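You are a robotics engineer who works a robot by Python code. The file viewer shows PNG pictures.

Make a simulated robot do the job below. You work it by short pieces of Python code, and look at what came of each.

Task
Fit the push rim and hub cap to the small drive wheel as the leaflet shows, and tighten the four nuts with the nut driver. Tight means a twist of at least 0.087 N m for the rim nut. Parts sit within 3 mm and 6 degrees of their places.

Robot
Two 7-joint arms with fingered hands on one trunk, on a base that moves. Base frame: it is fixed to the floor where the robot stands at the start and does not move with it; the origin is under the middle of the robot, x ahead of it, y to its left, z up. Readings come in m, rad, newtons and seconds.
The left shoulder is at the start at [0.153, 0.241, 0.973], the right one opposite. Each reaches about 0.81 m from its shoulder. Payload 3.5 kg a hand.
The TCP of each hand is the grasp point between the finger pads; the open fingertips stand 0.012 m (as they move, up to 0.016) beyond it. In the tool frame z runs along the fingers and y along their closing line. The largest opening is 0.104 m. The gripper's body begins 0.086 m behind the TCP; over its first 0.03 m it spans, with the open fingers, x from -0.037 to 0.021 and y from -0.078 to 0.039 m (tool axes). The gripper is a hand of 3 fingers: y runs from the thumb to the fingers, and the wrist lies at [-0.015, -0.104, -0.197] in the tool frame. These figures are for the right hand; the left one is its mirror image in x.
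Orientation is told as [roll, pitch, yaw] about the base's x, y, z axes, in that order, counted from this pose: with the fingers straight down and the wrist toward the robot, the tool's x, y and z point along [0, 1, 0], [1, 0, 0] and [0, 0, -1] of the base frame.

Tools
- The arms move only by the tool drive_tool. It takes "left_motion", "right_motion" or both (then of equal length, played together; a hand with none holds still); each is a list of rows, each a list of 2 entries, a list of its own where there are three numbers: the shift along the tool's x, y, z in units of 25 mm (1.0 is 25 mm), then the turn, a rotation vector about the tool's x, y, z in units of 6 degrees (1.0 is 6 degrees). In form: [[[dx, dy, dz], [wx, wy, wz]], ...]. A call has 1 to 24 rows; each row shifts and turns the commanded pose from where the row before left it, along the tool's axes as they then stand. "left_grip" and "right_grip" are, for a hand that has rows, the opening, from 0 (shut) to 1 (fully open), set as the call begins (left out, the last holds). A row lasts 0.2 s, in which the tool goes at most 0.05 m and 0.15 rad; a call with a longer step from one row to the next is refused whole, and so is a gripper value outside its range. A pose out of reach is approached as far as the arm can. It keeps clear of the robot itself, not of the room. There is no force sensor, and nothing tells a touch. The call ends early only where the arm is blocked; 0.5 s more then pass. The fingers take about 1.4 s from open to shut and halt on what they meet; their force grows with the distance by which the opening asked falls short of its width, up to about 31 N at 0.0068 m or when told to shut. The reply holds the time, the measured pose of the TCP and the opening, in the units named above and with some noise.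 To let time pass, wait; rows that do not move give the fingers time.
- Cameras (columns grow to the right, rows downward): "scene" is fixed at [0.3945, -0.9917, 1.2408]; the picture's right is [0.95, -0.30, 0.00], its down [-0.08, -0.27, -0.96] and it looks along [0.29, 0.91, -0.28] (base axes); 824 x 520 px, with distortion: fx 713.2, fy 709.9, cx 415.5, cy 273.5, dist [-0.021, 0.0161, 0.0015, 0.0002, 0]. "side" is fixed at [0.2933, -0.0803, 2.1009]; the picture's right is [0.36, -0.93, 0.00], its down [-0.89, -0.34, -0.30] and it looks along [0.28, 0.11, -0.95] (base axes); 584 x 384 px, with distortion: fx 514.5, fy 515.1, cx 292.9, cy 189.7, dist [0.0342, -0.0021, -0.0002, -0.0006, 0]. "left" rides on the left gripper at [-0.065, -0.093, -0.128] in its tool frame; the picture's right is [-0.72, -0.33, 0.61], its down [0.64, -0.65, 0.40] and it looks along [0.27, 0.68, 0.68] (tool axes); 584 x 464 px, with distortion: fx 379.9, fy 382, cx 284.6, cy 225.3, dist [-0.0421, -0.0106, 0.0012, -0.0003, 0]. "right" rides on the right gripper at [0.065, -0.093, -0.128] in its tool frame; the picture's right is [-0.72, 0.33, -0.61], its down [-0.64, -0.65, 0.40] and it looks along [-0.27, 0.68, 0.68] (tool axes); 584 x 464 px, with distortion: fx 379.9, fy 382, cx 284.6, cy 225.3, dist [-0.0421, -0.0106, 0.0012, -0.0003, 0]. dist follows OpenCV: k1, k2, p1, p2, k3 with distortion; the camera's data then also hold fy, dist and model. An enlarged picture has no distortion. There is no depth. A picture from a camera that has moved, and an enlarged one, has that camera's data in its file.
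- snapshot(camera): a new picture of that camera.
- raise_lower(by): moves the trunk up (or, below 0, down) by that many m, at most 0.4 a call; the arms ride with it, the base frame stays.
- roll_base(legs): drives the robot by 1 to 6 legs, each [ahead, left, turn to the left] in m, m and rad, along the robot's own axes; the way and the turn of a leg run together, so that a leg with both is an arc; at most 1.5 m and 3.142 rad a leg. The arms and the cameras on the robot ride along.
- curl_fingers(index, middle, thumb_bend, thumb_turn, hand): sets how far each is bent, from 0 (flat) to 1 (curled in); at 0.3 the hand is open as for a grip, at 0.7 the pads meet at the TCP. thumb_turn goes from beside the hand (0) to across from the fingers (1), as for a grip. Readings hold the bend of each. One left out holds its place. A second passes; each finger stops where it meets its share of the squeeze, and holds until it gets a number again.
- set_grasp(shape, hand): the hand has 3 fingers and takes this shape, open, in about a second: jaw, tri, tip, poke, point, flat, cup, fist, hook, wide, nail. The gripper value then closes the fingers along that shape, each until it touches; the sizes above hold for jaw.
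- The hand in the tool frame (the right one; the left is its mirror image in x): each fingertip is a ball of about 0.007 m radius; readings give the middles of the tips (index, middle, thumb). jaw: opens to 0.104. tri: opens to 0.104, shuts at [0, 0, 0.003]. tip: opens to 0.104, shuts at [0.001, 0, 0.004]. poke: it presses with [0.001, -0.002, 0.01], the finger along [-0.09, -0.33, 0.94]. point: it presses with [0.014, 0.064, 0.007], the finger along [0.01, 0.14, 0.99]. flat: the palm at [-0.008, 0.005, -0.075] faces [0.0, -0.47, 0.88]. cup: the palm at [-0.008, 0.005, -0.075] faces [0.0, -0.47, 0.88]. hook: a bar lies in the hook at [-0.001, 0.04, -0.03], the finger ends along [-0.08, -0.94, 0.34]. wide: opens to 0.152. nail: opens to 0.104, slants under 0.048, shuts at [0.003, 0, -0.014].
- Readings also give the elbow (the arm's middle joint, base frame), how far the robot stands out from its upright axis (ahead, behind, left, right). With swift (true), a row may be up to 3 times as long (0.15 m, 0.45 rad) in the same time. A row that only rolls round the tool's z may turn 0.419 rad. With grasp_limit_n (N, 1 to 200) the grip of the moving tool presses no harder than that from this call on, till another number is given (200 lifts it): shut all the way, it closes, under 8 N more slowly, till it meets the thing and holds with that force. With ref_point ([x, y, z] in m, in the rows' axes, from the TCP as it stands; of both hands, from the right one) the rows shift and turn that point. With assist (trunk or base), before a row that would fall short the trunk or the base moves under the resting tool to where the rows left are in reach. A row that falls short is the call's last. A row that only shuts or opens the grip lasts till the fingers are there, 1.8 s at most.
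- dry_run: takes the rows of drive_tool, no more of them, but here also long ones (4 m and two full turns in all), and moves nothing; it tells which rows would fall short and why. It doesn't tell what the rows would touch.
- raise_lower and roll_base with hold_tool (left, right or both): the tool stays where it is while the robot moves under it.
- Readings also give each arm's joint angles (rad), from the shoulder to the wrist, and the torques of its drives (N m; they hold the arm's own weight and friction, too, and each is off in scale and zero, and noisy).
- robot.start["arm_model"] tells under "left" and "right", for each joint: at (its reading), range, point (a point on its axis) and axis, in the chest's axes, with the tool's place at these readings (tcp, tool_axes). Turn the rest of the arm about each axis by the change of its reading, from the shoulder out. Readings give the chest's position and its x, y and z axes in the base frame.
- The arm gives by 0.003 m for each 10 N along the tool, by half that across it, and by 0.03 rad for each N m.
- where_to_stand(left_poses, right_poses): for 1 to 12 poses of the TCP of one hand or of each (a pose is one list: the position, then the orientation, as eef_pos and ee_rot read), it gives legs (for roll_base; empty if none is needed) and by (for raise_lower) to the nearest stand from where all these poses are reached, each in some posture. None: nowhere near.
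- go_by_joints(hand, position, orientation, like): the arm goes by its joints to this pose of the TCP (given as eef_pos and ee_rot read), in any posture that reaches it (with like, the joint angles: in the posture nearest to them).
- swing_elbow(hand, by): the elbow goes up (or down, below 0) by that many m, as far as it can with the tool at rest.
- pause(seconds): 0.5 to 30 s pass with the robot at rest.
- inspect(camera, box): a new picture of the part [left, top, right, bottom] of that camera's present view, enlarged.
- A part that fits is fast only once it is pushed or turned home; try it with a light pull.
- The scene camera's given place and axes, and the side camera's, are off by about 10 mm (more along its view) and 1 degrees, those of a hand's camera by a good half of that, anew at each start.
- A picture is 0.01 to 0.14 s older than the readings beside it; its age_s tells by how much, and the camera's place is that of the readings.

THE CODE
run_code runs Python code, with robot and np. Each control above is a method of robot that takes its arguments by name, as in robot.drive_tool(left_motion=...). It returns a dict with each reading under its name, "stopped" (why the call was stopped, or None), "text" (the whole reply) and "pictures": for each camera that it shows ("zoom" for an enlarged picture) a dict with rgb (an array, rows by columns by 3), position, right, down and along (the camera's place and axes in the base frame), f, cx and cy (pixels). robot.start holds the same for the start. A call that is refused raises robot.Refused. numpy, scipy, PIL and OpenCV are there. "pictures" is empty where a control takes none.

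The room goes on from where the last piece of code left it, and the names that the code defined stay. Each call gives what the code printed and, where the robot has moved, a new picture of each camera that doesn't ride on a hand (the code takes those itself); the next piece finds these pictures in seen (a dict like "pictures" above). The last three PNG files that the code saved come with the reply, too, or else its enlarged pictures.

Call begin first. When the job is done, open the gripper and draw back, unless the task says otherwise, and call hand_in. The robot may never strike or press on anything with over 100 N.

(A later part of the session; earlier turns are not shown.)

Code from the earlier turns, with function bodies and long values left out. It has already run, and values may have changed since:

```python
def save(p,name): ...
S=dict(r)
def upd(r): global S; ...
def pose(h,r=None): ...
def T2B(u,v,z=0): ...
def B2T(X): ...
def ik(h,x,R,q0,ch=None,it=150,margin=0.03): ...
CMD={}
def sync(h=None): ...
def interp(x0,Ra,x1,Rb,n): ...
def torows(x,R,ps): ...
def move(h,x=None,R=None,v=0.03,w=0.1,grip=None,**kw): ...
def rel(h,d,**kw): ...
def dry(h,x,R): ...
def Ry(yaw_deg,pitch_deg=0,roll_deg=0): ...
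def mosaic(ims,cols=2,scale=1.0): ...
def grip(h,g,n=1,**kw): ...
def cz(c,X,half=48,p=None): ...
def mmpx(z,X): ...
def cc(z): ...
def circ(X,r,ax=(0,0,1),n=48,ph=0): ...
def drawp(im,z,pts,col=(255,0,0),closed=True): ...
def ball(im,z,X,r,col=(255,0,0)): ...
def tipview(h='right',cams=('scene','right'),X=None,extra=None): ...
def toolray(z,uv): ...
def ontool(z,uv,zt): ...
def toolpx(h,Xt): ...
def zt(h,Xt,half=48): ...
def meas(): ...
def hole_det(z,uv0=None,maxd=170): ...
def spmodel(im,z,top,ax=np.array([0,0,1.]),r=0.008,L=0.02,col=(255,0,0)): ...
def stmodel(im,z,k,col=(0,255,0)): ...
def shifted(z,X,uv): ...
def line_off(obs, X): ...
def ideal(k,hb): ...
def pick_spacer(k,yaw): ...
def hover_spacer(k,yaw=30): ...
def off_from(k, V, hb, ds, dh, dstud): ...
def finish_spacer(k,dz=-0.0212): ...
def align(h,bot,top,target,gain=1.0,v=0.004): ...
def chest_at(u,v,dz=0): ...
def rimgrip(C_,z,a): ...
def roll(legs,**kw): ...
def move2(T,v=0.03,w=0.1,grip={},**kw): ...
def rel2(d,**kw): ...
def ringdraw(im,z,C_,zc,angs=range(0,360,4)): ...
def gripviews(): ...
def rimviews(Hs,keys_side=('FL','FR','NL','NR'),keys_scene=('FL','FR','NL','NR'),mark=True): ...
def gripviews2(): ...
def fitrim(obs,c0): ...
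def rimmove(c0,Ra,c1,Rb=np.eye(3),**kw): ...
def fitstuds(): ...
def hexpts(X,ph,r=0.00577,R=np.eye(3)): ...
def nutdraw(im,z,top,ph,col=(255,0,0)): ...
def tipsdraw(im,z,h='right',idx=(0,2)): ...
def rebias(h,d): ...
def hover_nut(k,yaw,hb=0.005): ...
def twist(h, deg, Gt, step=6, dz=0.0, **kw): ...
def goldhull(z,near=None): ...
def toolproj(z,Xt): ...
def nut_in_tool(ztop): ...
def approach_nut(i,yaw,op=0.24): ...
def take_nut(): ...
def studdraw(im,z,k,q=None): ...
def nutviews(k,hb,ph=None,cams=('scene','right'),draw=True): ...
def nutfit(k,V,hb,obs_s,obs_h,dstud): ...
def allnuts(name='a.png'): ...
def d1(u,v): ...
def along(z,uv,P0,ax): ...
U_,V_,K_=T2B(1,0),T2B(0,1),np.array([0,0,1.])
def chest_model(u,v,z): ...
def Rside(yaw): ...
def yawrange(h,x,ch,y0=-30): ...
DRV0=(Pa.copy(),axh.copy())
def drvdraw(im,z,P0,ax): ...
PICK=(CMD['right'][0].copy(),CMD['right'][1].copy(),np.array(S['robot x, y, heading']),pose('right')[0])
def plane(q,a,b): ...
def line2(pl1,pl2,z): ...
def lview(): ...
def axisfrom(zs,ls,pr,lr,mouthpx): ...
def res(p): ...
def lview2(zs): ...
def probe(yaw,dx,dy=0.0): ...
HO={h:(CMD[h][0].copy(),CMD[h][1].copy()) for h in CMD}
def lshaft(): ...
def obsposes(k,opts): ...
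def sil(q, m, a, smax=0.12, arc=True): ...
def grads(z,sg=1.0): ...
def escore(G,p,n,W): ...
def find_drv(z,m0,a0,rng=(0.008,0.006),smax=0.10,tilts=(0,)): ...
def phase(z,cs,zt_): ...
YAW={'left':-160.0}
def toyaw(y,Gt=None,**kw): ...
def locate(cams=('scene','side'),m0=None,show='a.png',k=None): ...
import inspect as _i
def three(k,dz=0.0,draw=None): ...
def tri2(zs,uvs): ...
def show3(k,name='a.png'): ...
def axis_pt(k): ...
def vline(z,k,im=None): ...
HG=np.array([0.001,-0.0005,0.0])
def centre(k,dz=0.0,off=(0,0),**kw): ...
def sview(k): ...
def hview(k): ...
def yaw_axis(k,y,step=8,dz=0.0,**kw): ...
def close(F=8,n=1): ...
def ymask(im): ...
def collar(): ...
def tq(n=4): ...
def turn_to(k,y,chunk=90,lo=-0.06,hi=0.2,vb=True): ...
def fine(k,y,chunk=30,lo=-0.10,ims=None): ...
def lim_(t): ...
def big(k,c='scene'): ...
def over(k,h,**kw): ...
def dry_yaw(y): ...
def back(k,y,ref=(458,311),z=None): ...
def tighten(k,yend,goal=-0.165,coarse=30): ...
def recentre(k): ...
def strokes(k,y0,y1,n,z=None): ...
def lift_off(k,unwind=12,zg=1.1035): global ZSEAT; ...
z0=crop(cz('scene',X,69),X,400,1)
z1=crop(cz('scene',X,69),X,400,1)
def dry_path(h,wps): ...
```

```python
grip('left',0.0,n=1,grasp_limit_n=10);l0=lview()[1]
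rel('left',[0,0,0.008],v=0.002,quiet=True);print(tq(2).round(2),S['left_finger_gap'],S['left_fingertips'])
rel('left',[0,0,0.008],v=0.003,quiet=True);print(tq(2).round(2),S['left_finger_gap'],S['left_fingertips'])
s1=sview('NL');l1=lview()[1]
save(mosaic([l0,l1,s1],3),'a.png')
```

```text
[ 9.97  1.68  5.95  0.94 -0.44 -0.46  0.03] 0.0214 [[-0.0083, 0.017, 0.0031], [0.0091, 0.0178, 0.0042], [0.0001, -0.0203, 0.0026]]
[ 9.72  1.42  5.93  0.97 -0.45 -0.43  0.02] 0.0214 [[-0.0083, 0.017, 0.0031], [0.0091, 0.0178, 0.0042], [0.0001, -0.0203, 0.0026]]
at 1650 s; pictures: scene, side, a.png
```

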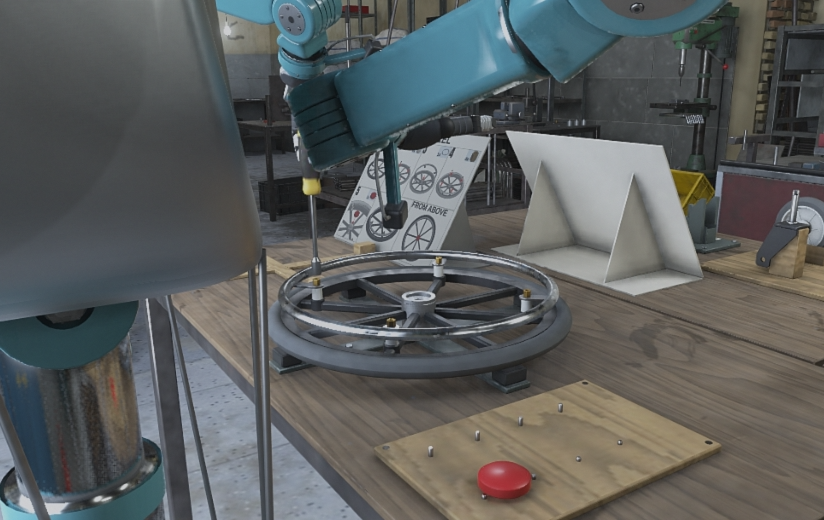

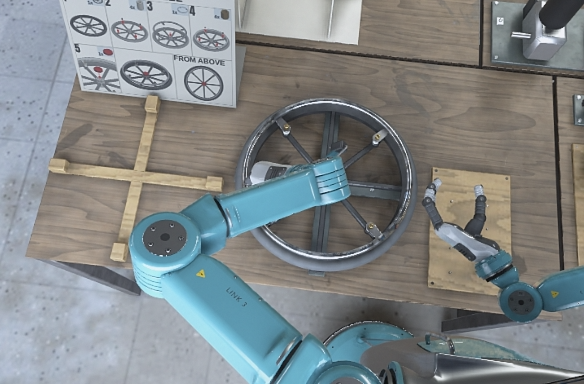

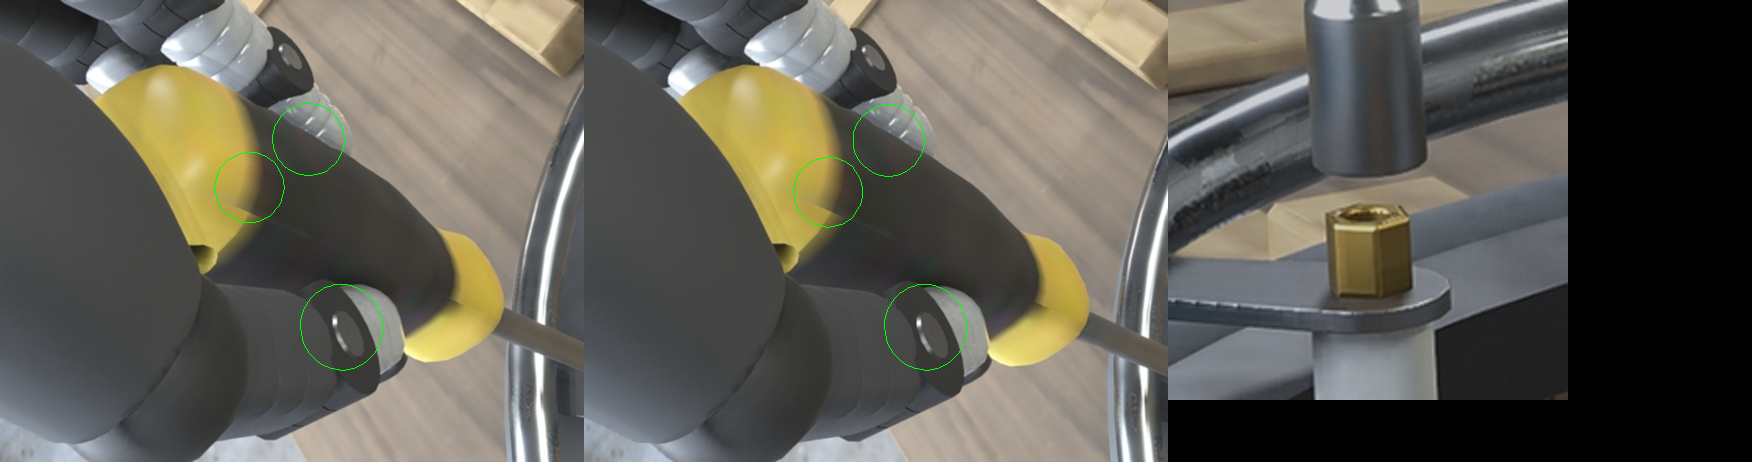

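```python
rel('left',[0,0,0.06],v=0.012,quiet=True)
move('left',T2B(0.69,-0.22,1.215),Ry(2),v=0.015,w=0.07);YAW['left']=2
move('left',T2B(0.685,-0.42,1.215),Ry(2),v=0.015)
print(S['left_fingertips'])
move('right',T2B(0.635,-0.42,1.191),v=0.01)
def rview():
    z=zt('right',[0,0,0.02],150);return z
zr=rview();X=pose('left')[0]-[0,0,0.02]
zs=cz('scene',X,69);zd=cz('side',X,48)
save(mosaic([zr,lview()[1],zs,zd],2),'a.png')
```

```text
left at [ 0.7222 -0.0496  1.2155] [-0.003, -0.001, 0.279] err mm [-0.5 -3.1  0.5] deg [-0.15 -0.1  -0.01] gap 0.021
left at [ 0.7665 -0.2441  1.2155] [-0.003, -0.001, 0.281] err mm [ 0.2 -2.3  0.5] deg [-0.15 -0.1   0.1 ] gap 0.021
[[-0.0083, 0.017, 0.0031], [0.0091, 0.0178, 0.0042], [0.0001, -0.0203, 0.0026]]
right at [ 0.7196 -0.2543  1.1928] [-1.573, -0.001, 1.816] err mm [ 1.9 -0.4  1.8] deg [ 0.09 -0.11  0.05] gap 0.0634
at 1660 s; pictures: scene, side, a.png
```

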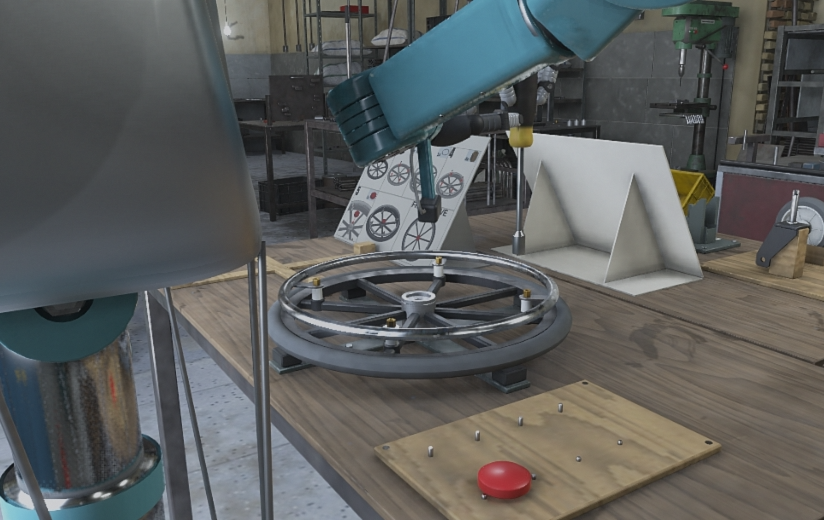

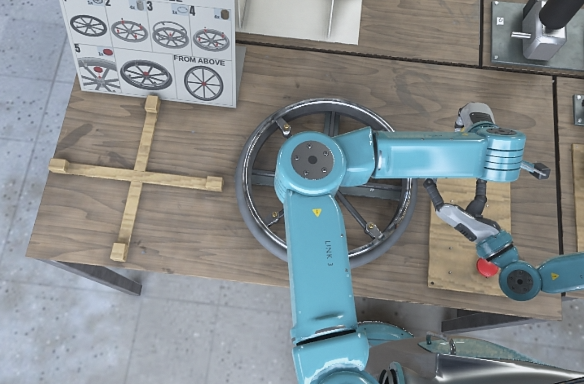

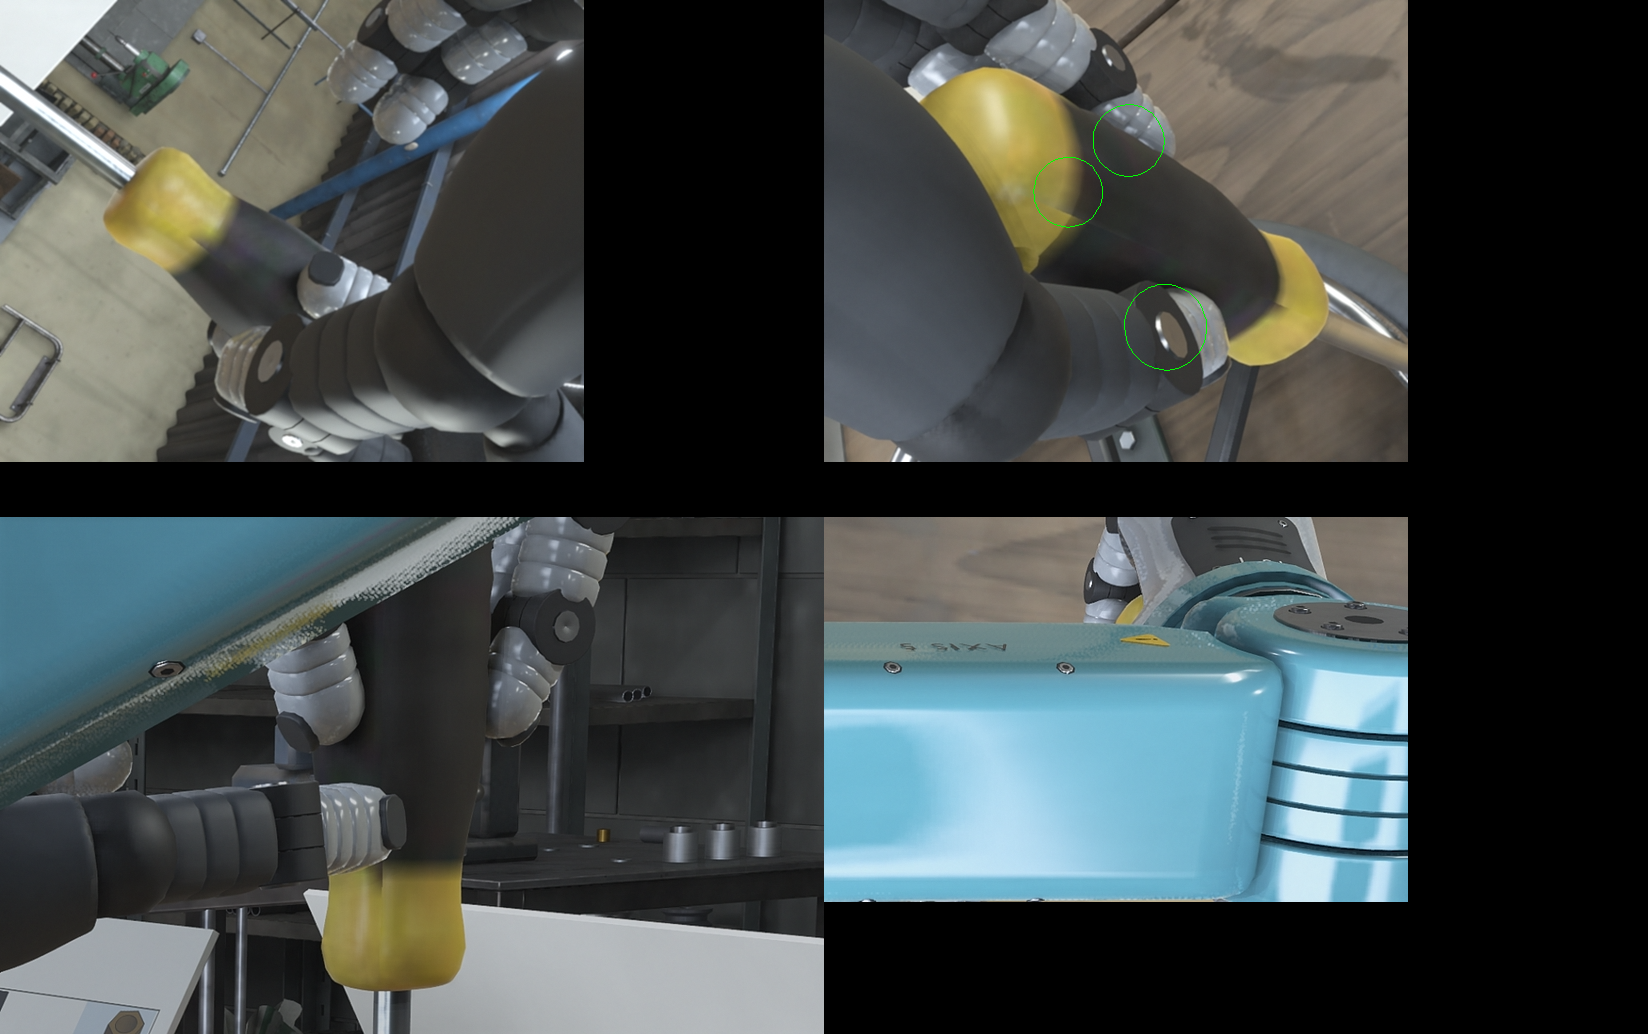

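```python
def pl(z,uvs):
    q=cc(z);D=[np.array(q['along'])+np.array(q['right'])*(u-q['cx'])/q['f']+np.array(q['down'])*(v-q['cy'])/q['f'] for u,v in uvs]
    n=np.cross(D[0],D[-1]);n/=np.linalg.norm(n);return n,n@np.array(q['position'])
def at_z(P1,P2,z): return np.linalg.solve(np.array([P1[0],P2[0],K_]),np.array([P1[1],P2[1],z]))
P1=pl(zr,[(0,81),(128,172)]);P1b=pl(zr,[(0,81),(205,236)]);P2=pl(zs,[(392,505),(401,200)])
xr,Rr=pose('right')
for P in(P1,P1b):
    for dz in(0,-0.03,-0.06): print(dz,(Rr.T@(at_z(P,P2,xr[2]+dz)-xr)*1e3).round(1))
xl,Rl=pose('left');print(Rr.T@(xl+Rl@HG-xr)*1e3)
im=zr['rgb'].copy();Xh=at_z(P1b,P2,xr[2]);drawp(im,zr,np.array([Xh+[0,0,0.03],Xh-[0,0,0.12]]),closed=False);drawp(im,zr,circ(Xh-[0,0,0.032],0.0127));save(im,'a.png')
```

```text
0 [ 0.1  1.3 47.6]
-0.03 [30.1 -0.7 45.7]
-0.06 [60.1 -2.8 43.9]
0 [ 0.1 -3.4 43.5]
-0.03 [30.1 -3.6 43.3]
-0.06 [60.1 -3.8 43.1]
[-22.5951  -1.1893  46.5901]
at 1660 s; pictures: a.png
```

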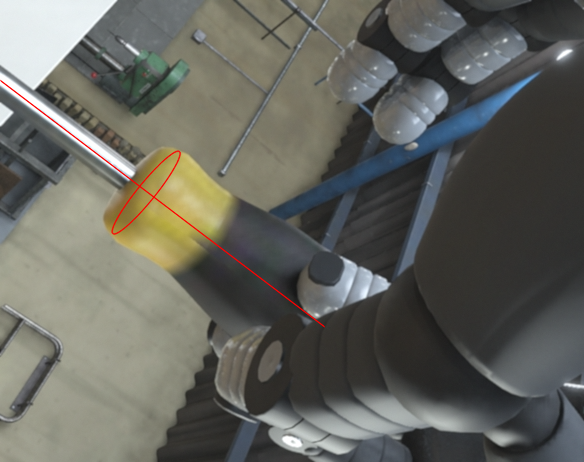

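```python
x,R=CMD['right'];rel('right',R@np.array([0,-0.0002,0.0425]),v=0.007)
xr,Rr=pose('right');xl,Rl=pose('left');print(Rr.T@(xl+Rl@HG-xr)*1e3)
zr=zt('right',[0,0,0.0],130);im=zr['rgb'].copy()
Xh=xr+Rr@np.array([0,-0.001,0.004]);drawp(im,zr,np.array([Xh+[0,0,0.03],Xh-[0,0,0.12]]),closed=False);drawp(im,zr,circ(Xh-[0,0,0.033],0.0127))
zs=cz('scene',Xh,69);ims=zs['rgb'].copy();drawp(ims,zs,np.array([Xh+[0,0,0.03],Xh-[0,0,0.12]]),closed=False)
save(mosaic([im,ims],2),'a.png');save(lview()[1],'b.png')
```

```text
right at [ 0.7626 -0.2438  1.1912] [-1.573, 0.0, 1.816] err mm [3.6 0.  0.2] deg [ 0.03 -0.12  0.05] gap 0.0634
[-24.2912  -0.9837   2.4281]
at 1662 s; pictures: scene, side, a.png, b.png
```

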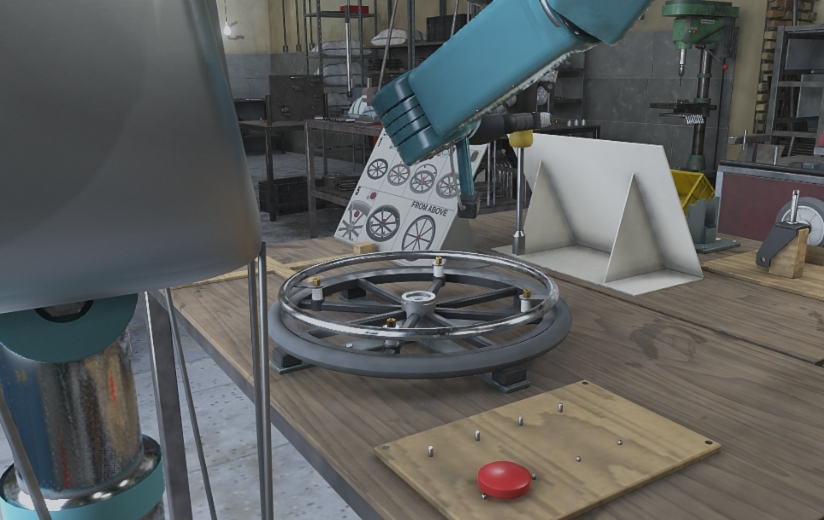

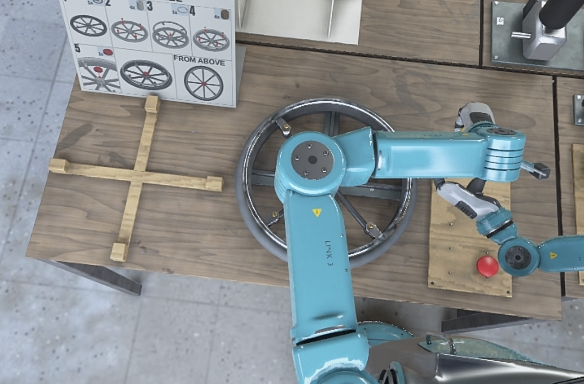

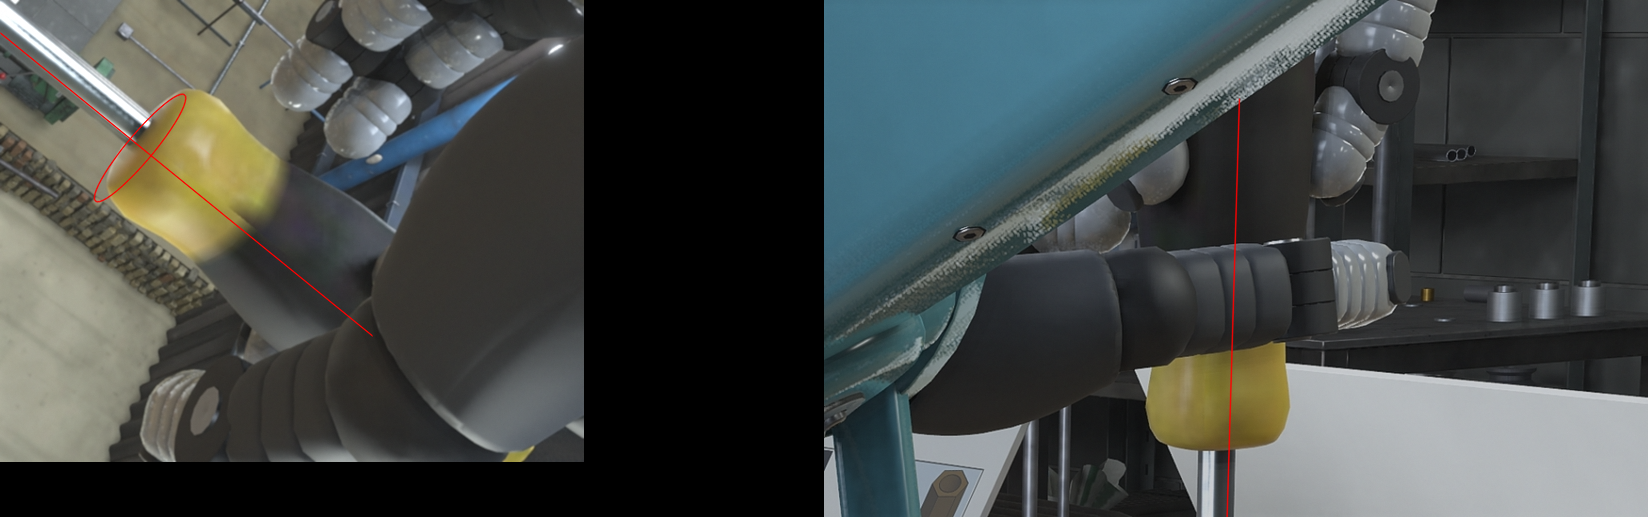

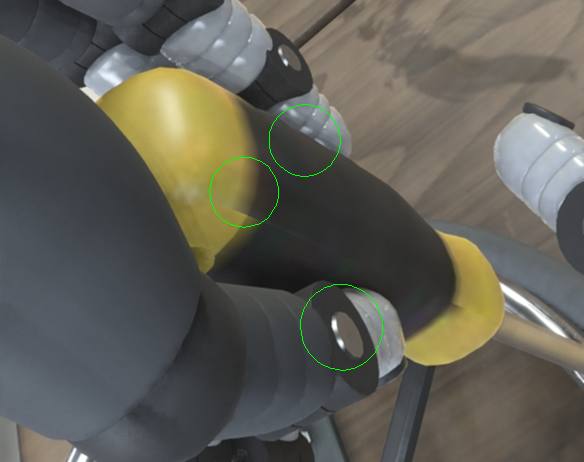

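```python
x,R=CMD['right'];rel('right',R@np.array([0,0,-0.0017]),quiet=True)
grip('right',0.38,n=2,grasp_limit_n=7);grip('right',0.0,n=1,grasp_limit_n=7);print(S['right_finger_gap'],S['right_fingertips'],S['left_finger_gap'],S['left_fingertips'])
def rshow():
    xr,Rr=pose('right');zr=zt('right',[0,0,0.0],130);im=zr['rgb'].copy()
    Xh=xr+Rr@np.array([0,-0.001,0.004]);drawp(im,zr,np.array([Xh-Rr[:,0]*0.03,Xh+Rr[:,0]*0.12]),closed=False);drawp(im,zr,circ(Xh+Rr[:,0]*0.033,0.0127,Rr[:,0]));return im
zs=cz('scene',Xh,69)
save(mosaic([rshow(),lview()[1],zs],2),'a.png')
```

```text
0.0227 [[0.0082, 0.0167, 0.0045], [-0.0085, 0.0204, 0.0044], [0.0007, -0.0195, 0.0032]] 0.021 [[-0.0082, 0.0166, 0.0038], [0.0091, 0.0178, 0.0042], [0.0001, -0.0203, 0.0026]]
at 1666 s; pictures: scene, side, a.png
```

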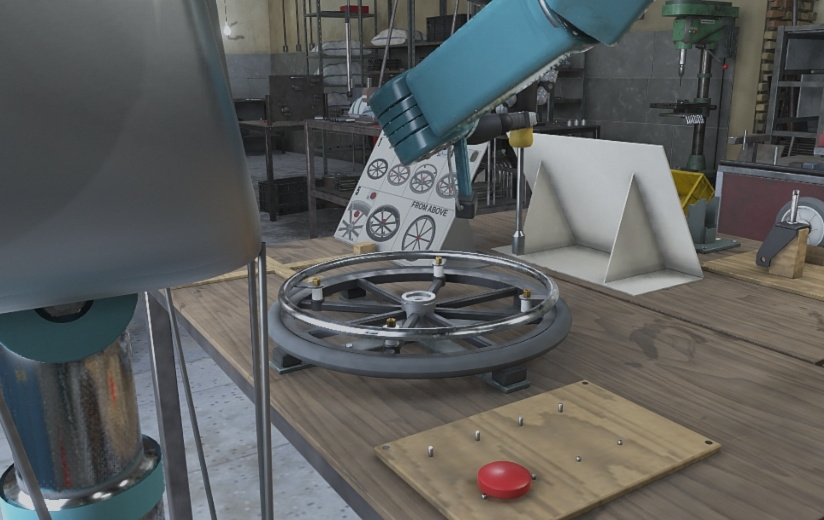

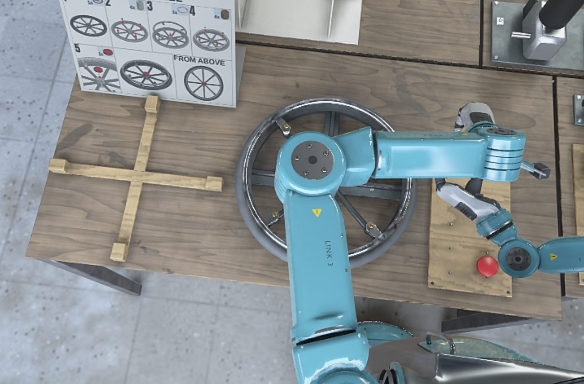

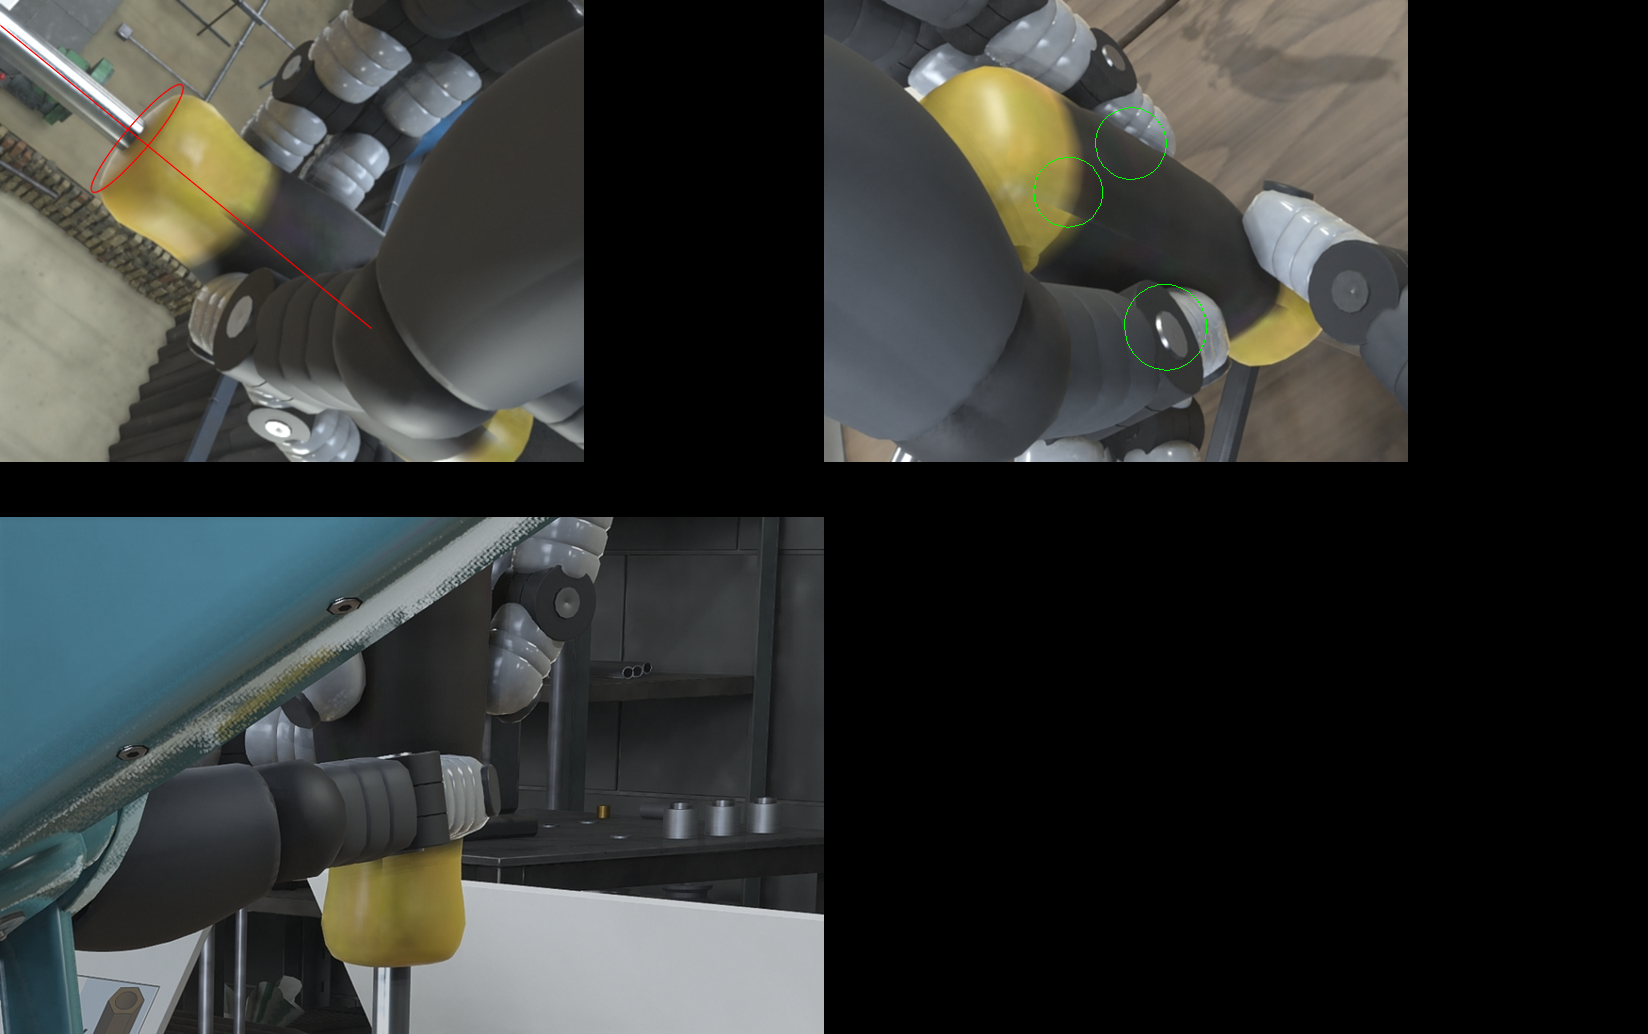

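```python
grip('right',0.0,n=3,grasp_limit_n=16);print(S['right_finger_gap'],S['right_fingertips']);r0=rshow()
assert S['right_finger_gap']>0.019
grip('left',0.32,n=3);print(S['right_finger_gap'],S['right_fingertips'],S['left_finger_gap']);r1=rshow()
save(mosaic([r0,r1,lview()[1]],3),'a.png')
```

```text
0.0226 [[0.0084, 0.0153, 0.0041], [-0.0085, 0.0204, 0.0044], [-0.0004, -0.0186, 0.0029]]
0.0226 [[0.0084, 0.0153, 0.0041], [-0.0078, 0.0201, 0.0044], [-0.0004, -0.0186, 0.0029]] 0.0301
at 1668 s; pictures: scene, side, a.png
```

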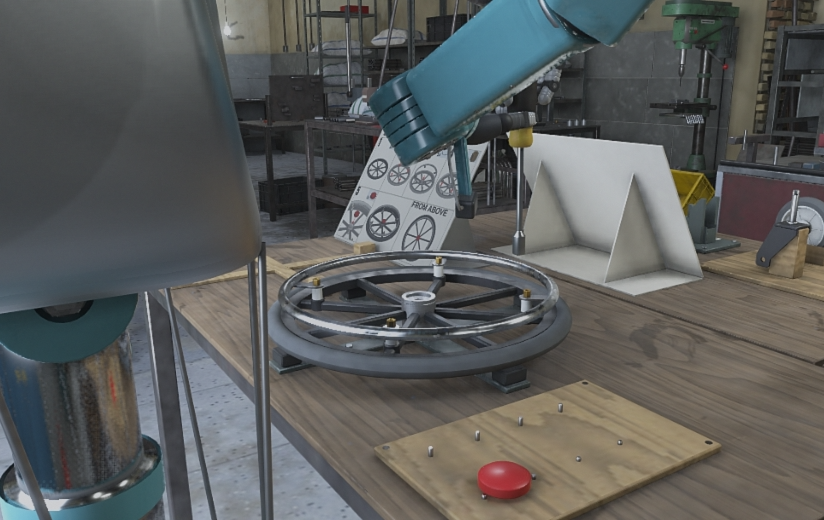

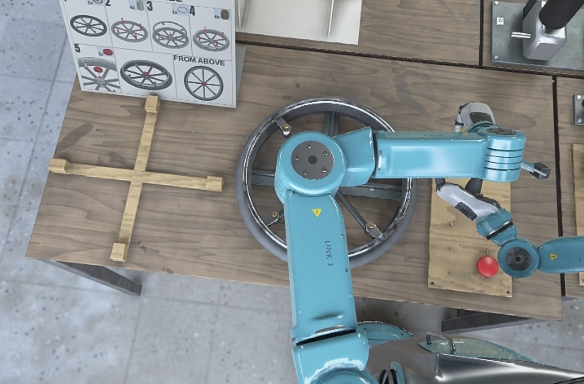

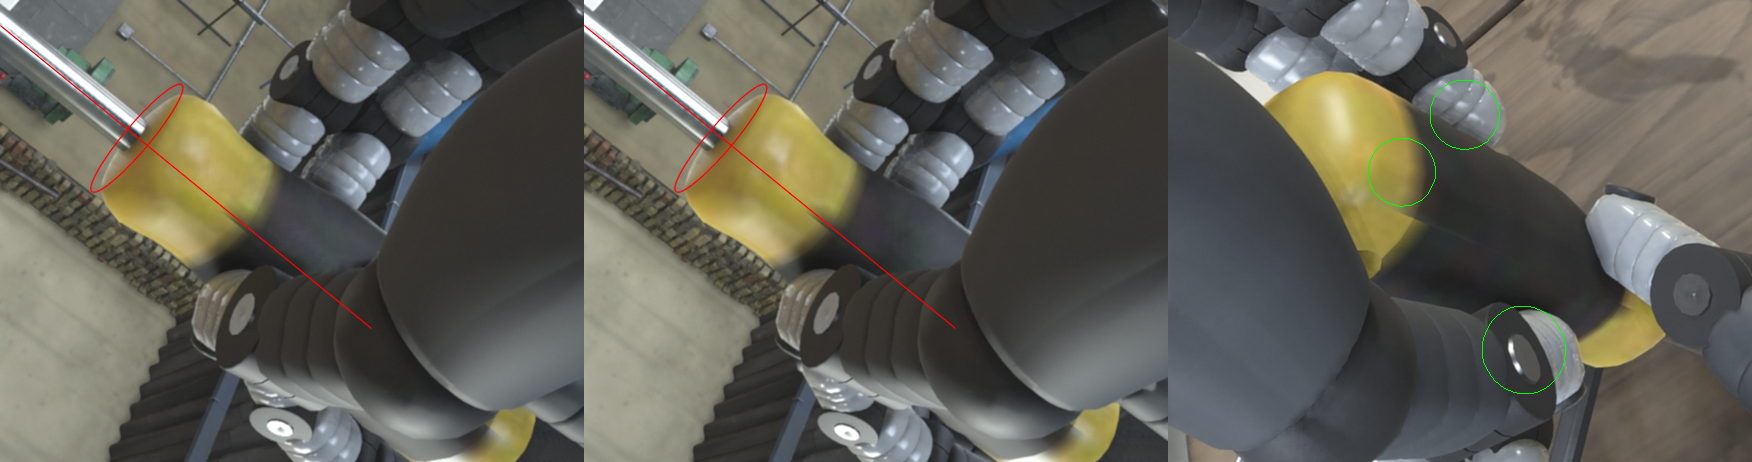

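```python
grip('left',0.52,n=2)
rel('left',[0,0,0.075],v=0.01,quiet=True)
move('left',T2B(0.62,-0.12,1.36),Ry(-20),v=0.025);YAW['left']=-20
print(S['right_finger_gap'],S['right_fingertips'])
print(dry_path('right',[(T2B(0.74,-0.66,1.22),Ry(0)),(T2B(0.85,-0.67,1.10),Ry(-1.8))]))
save(mosaic([rshow()],1),'a.png')
```

```text
left at [0.6294 0.0315 1.36  ] [0.005, 0.0, -0.108] err mm [-1.2 -2.1  0. ] deg [ 0.28 -0.03 -0.19] gap 0.053
0.0225 [[0.0079, 0.0159, 0.0039], [-0.0083, 0.0186, 0.0039], [-0.0002, -0.0192, 0.0036]]
every row is in reach
right fingertips at the last pose, as now bent (base frame): [[1.003, -0.433, 1.098], [1.009, -0.448, 1.098], [0.971, -0.448, 1.099]]
at 1675 s; pictures: scene, side, a.png
```

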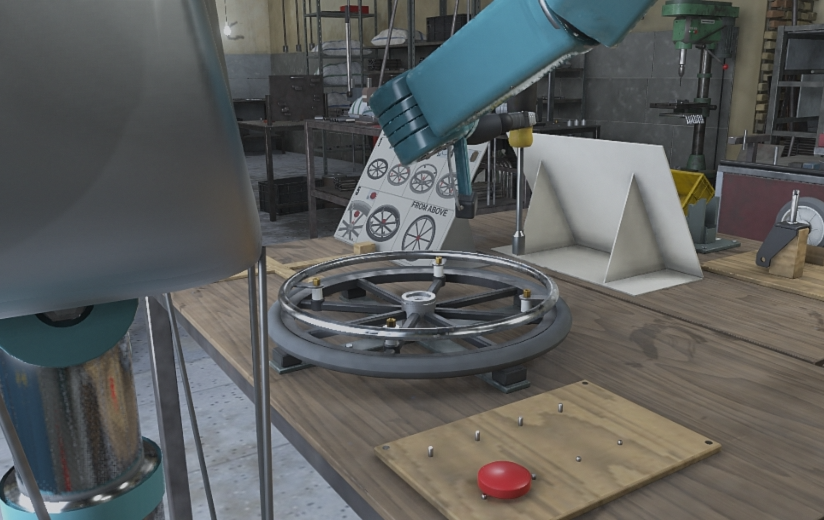

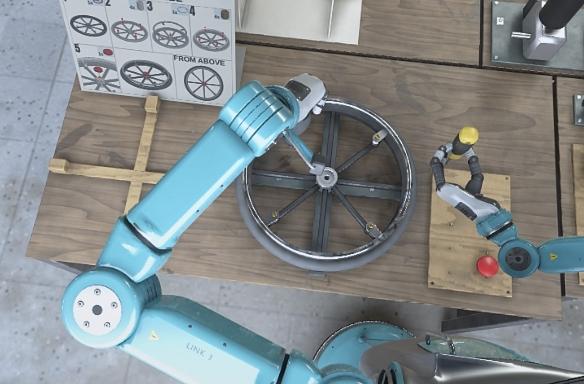

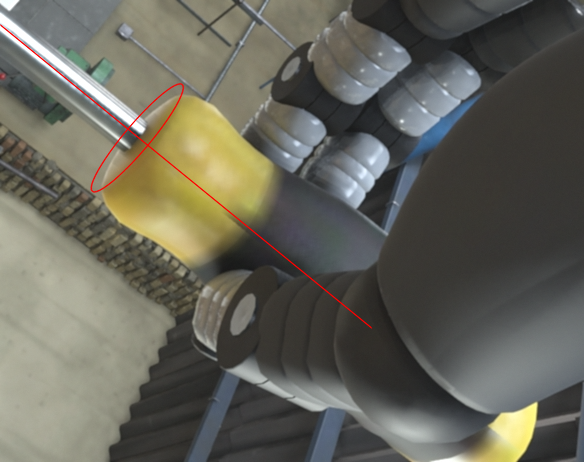

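```python
move('right',T2B(0.74,-0.66,1.22),Ry(0),v=0.018,w=0.06);print(S['right_joint angles'],S['right_fingertips'])
r0=rshow()
move('right',T2B(0.80,-0.665,1.22),Ry(-1.8),v=0.018,w=0.06)
save(mosaic([r0,rshow()],2),'a.png');print(S['chest position'],S['left_elbow'],S['right_elbow'])
```

```text
right at [ 0.8782 -0.4603  1.2229] [-0.003, -0.009, 0.248] err mm [0.5 1.1 2.9] deg [-0.04 -0.54  0.21] gap 0.0225
[1.25, 0.721, -1.215, 1.698, 0.82, -1.323, 0.927] [[0.0093, 0.0159, 0.0042], [-0.0083, 0.0193, 0.0025], [-0.0001, -0.0191, 0.0032]]
right at [ 0.9402 -0.451   1.2224] [-0.005, 0.0, 0.22] err mm [3.1 0.7 2.4] deg [-0.28 -0.06  0.41] gap 0.0225
[0.2965, -0.393, 1.4514] [0.2784, 0.1439, 1.4692] [0.6558, -0.697, 1.3829]
at 1684 s; pictures: scene, side, a.png
```

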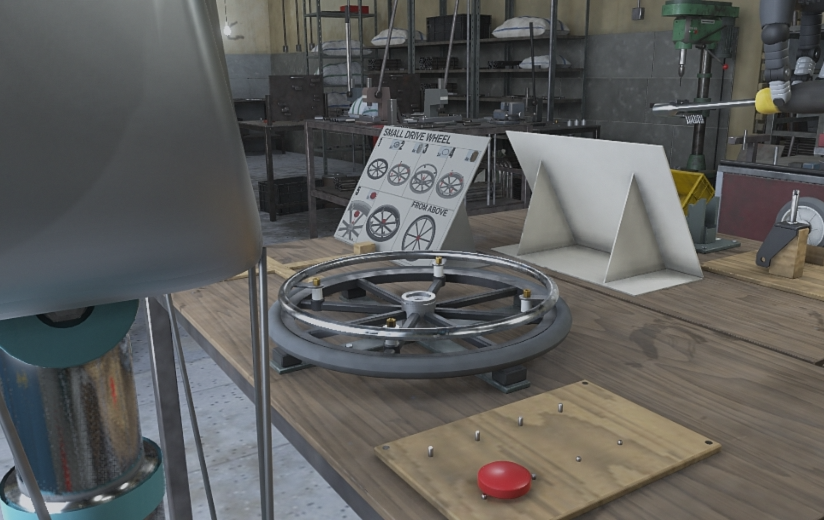

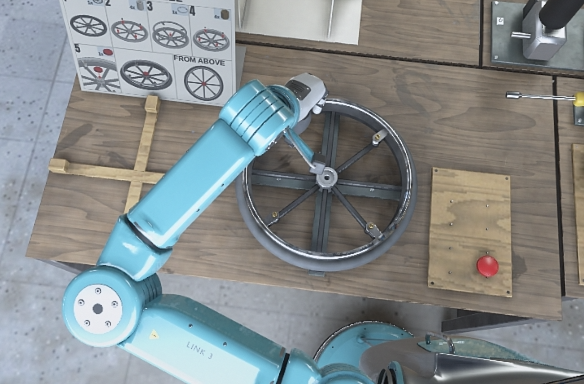

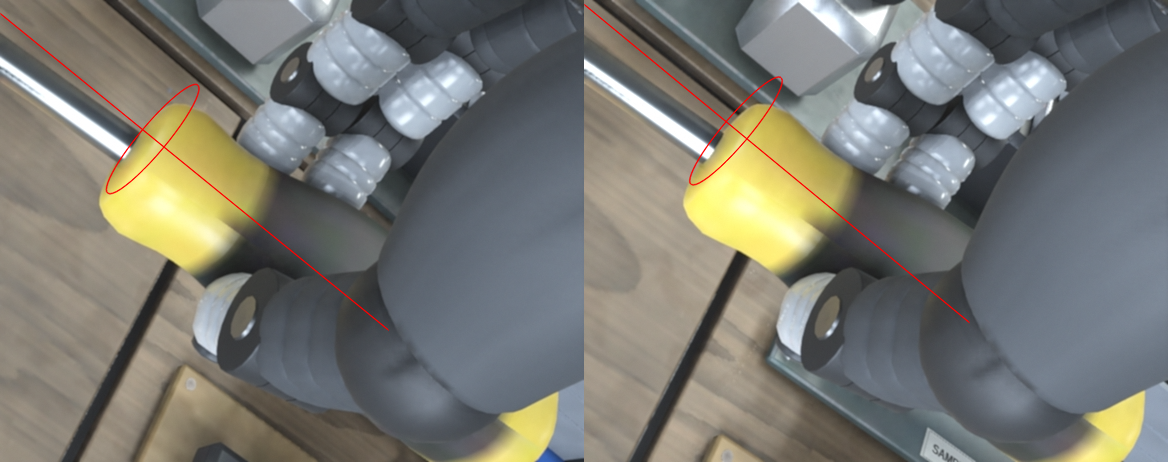

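```python
r=upd(robot.raise_lower(by=-0.22));print(r['stopped'],S['chest position'],r['text'].split('\n')[-1]);sync()
print(B2T(CMD['right'][0]),B2T(CMD['left'][0]),S['right_finger_gap'])
XP=PICK[0]+PICK[1][:,0]*0.004
print(dry('right',XP+[0,0,0.0],PICK[1]))
move('right',XP+[0,0,0.04],PICK[1],v=0.015)
zd=cz('side',XP+PICK[1][:,0]*0.06,90);zs=cz('scene',XP+PICK[1][:,0]*0.08,130)
def drvline(z):
    im=z['rgb'].copy();drawp(im,z,np.array([DRV0[0],DRV0[0]+DRV0[1]*0.229]),closed=False);return im
save(mosaic([drvline(zs),drvline(zd),rshow()],2),'a.png')
```

```text
None [0.3299, -0.3854, 1.2317] chest axes: [[0.9664, 0.2334, -0.1081], [-0.2348, 0.9721, 0.0], [0.1051, 0.0254, 0.9941]]
[ 0.8023 -0.6649  1.002 ] [ 0.621  -0.1229  1.1421] 0.0225
every row is in reach
right fingertips at the last pose, as now bent (base frame): [[1.019, -0.423, 0.862], [1.025, -0.44, 0.863], [0.986, -0.439, 0.863]]
right at [ 1.0063 -0.4369  0.9056] [0.001, -0.005, 0.212] err mm [ 0.7 -1.9 -0.9] deg [ 0.12 -0.27 -0.07] gap 0.0225
at 1689 s; pictures: scene, side, a.png
```

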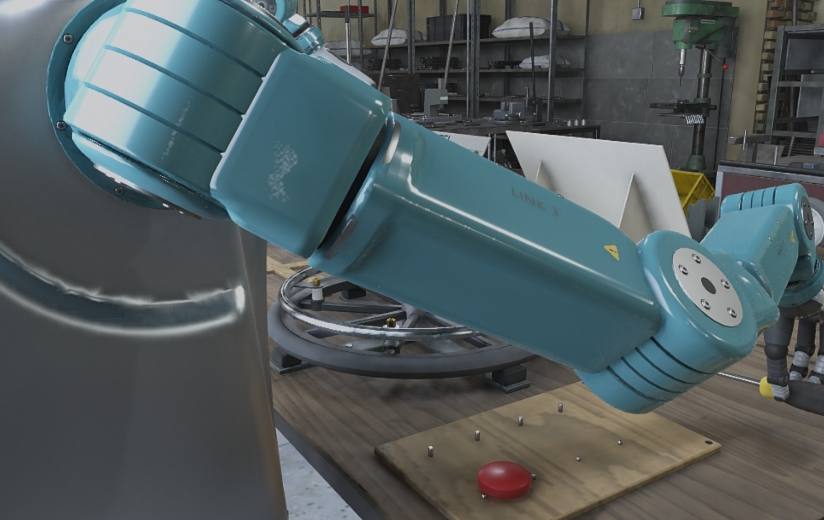

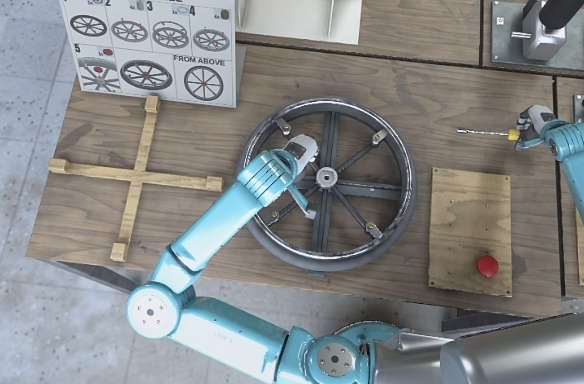

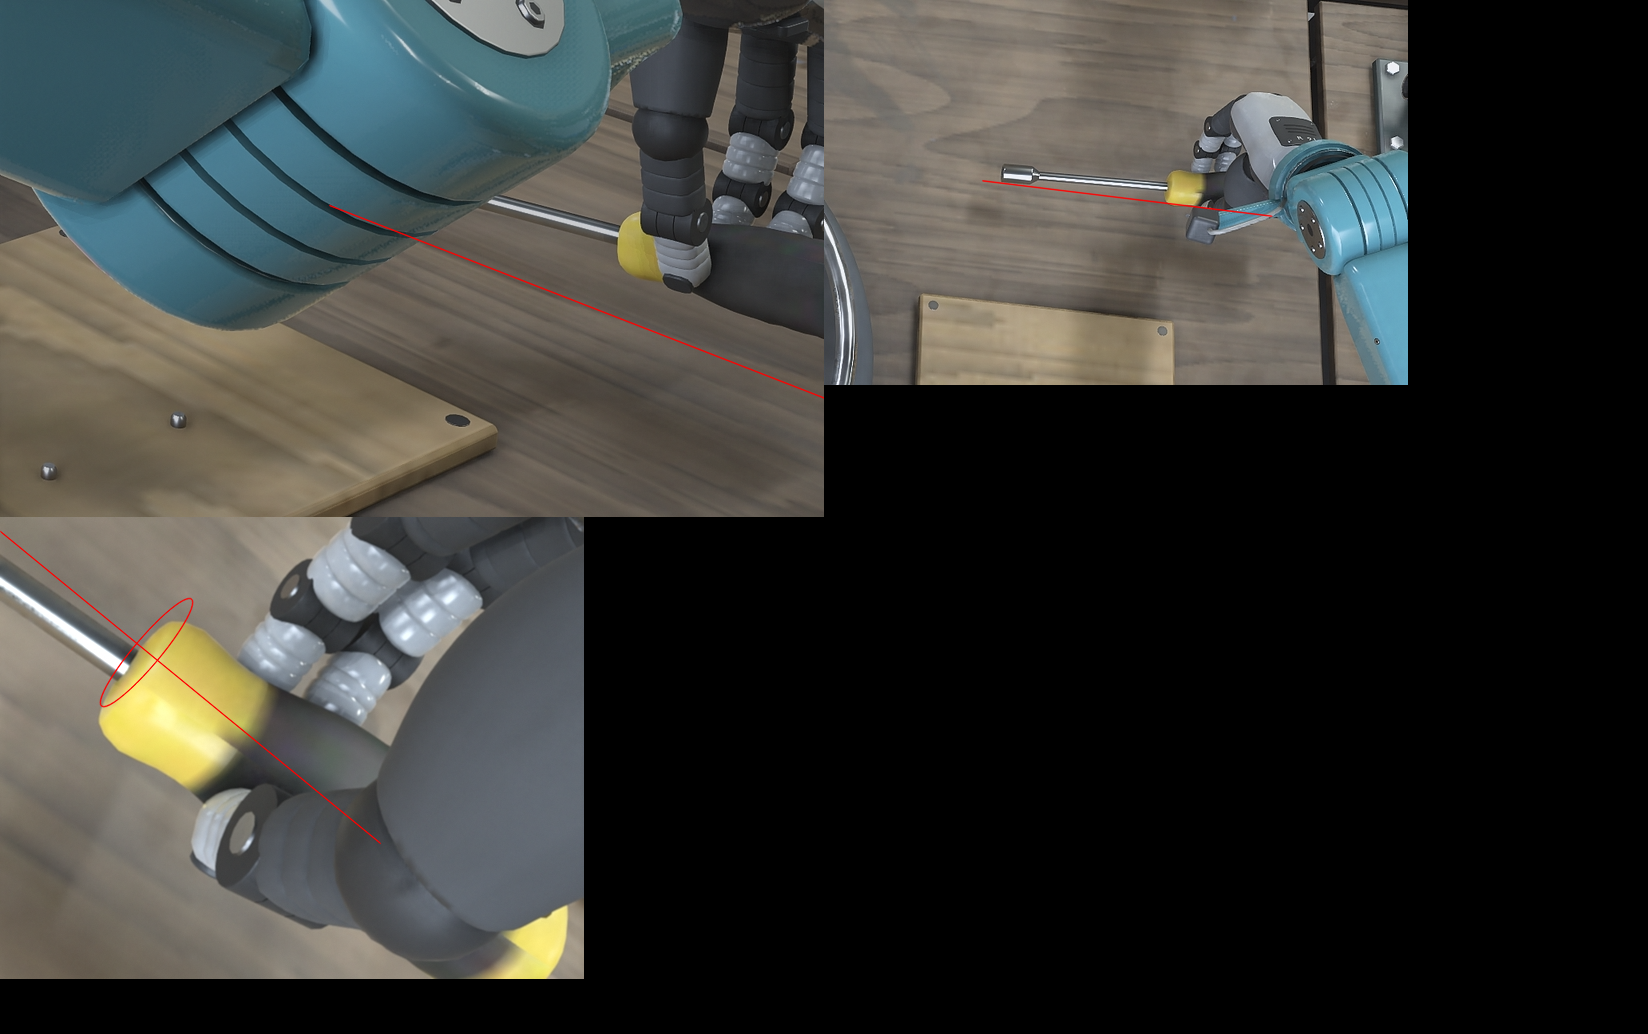

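```python
print(S['right_elbow'],S['right_joint angles'])
move('right',XP+[0,0,0.012],PICK[1],v=0.007);r0=rshow();print(S['right_joint torques'])
move('right',XP+[0,0,0.004],PICK[1],v=0.003);print(S['right_joint torques'])
move('right',XP+[0,0,0.0015],PICK[1],v=0.002);print(S['right_joint torques'],S['right_elbow'],S['right_fingertips'])
zd=cz('side',XP+PICK[1][:,0]*0.06,90);zs=cz('scene',XP+PICK[1][:,0]*0.08,130)
save(mosaic([drvline(zs),drvline(zd),r0,rshow()],2),'a.png')
```

```text
[0.6714, -0.6289, 1.0848] [1.1, 0.316, -0.773, 1.016, 0.503, -1.119, 0.489]
right at [ 1.0053 -0.4359  0.8775] [0.001, -0.003, 0.21] err mm [-0.3 -0.9 -1. ] deg [ 0.09 -0.16 -0.19] gap 0.0225
[13.87, 0.47, 3.26, 4.63, -0.21, 0.63, -0.01]
right at [ 1.0061 -0.4355  0.8706] [0.003, -0.005, 0.212] err mm [ 0.5 -0.5  0.1] deg [ 0.23 -0.24 -0.07] gap 0.0225
[13.7, 0.32, 2.94, 4.35, -0.11, 0.39, -0.02]
right at [ 1.0064 -0.4353  0.8701] [0.002, -0.007, 0.211] err mm [ 0.8 -0.3  2.1] deg [ 0.2  -0.37 -0.13] gap 0.0228
[11.55, 0.19, 2.28, 2.81, -0.11, 0.25, -0.11] [0.6654, -0.6172, 1.0765] [[0.0089, 0.0158, 0.003], [-0.0083, 0.0193, 0.0025], [-0.0001, -0.0191, 0.0032]]
at 1692 s; pictures: scene, side, a.png
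```

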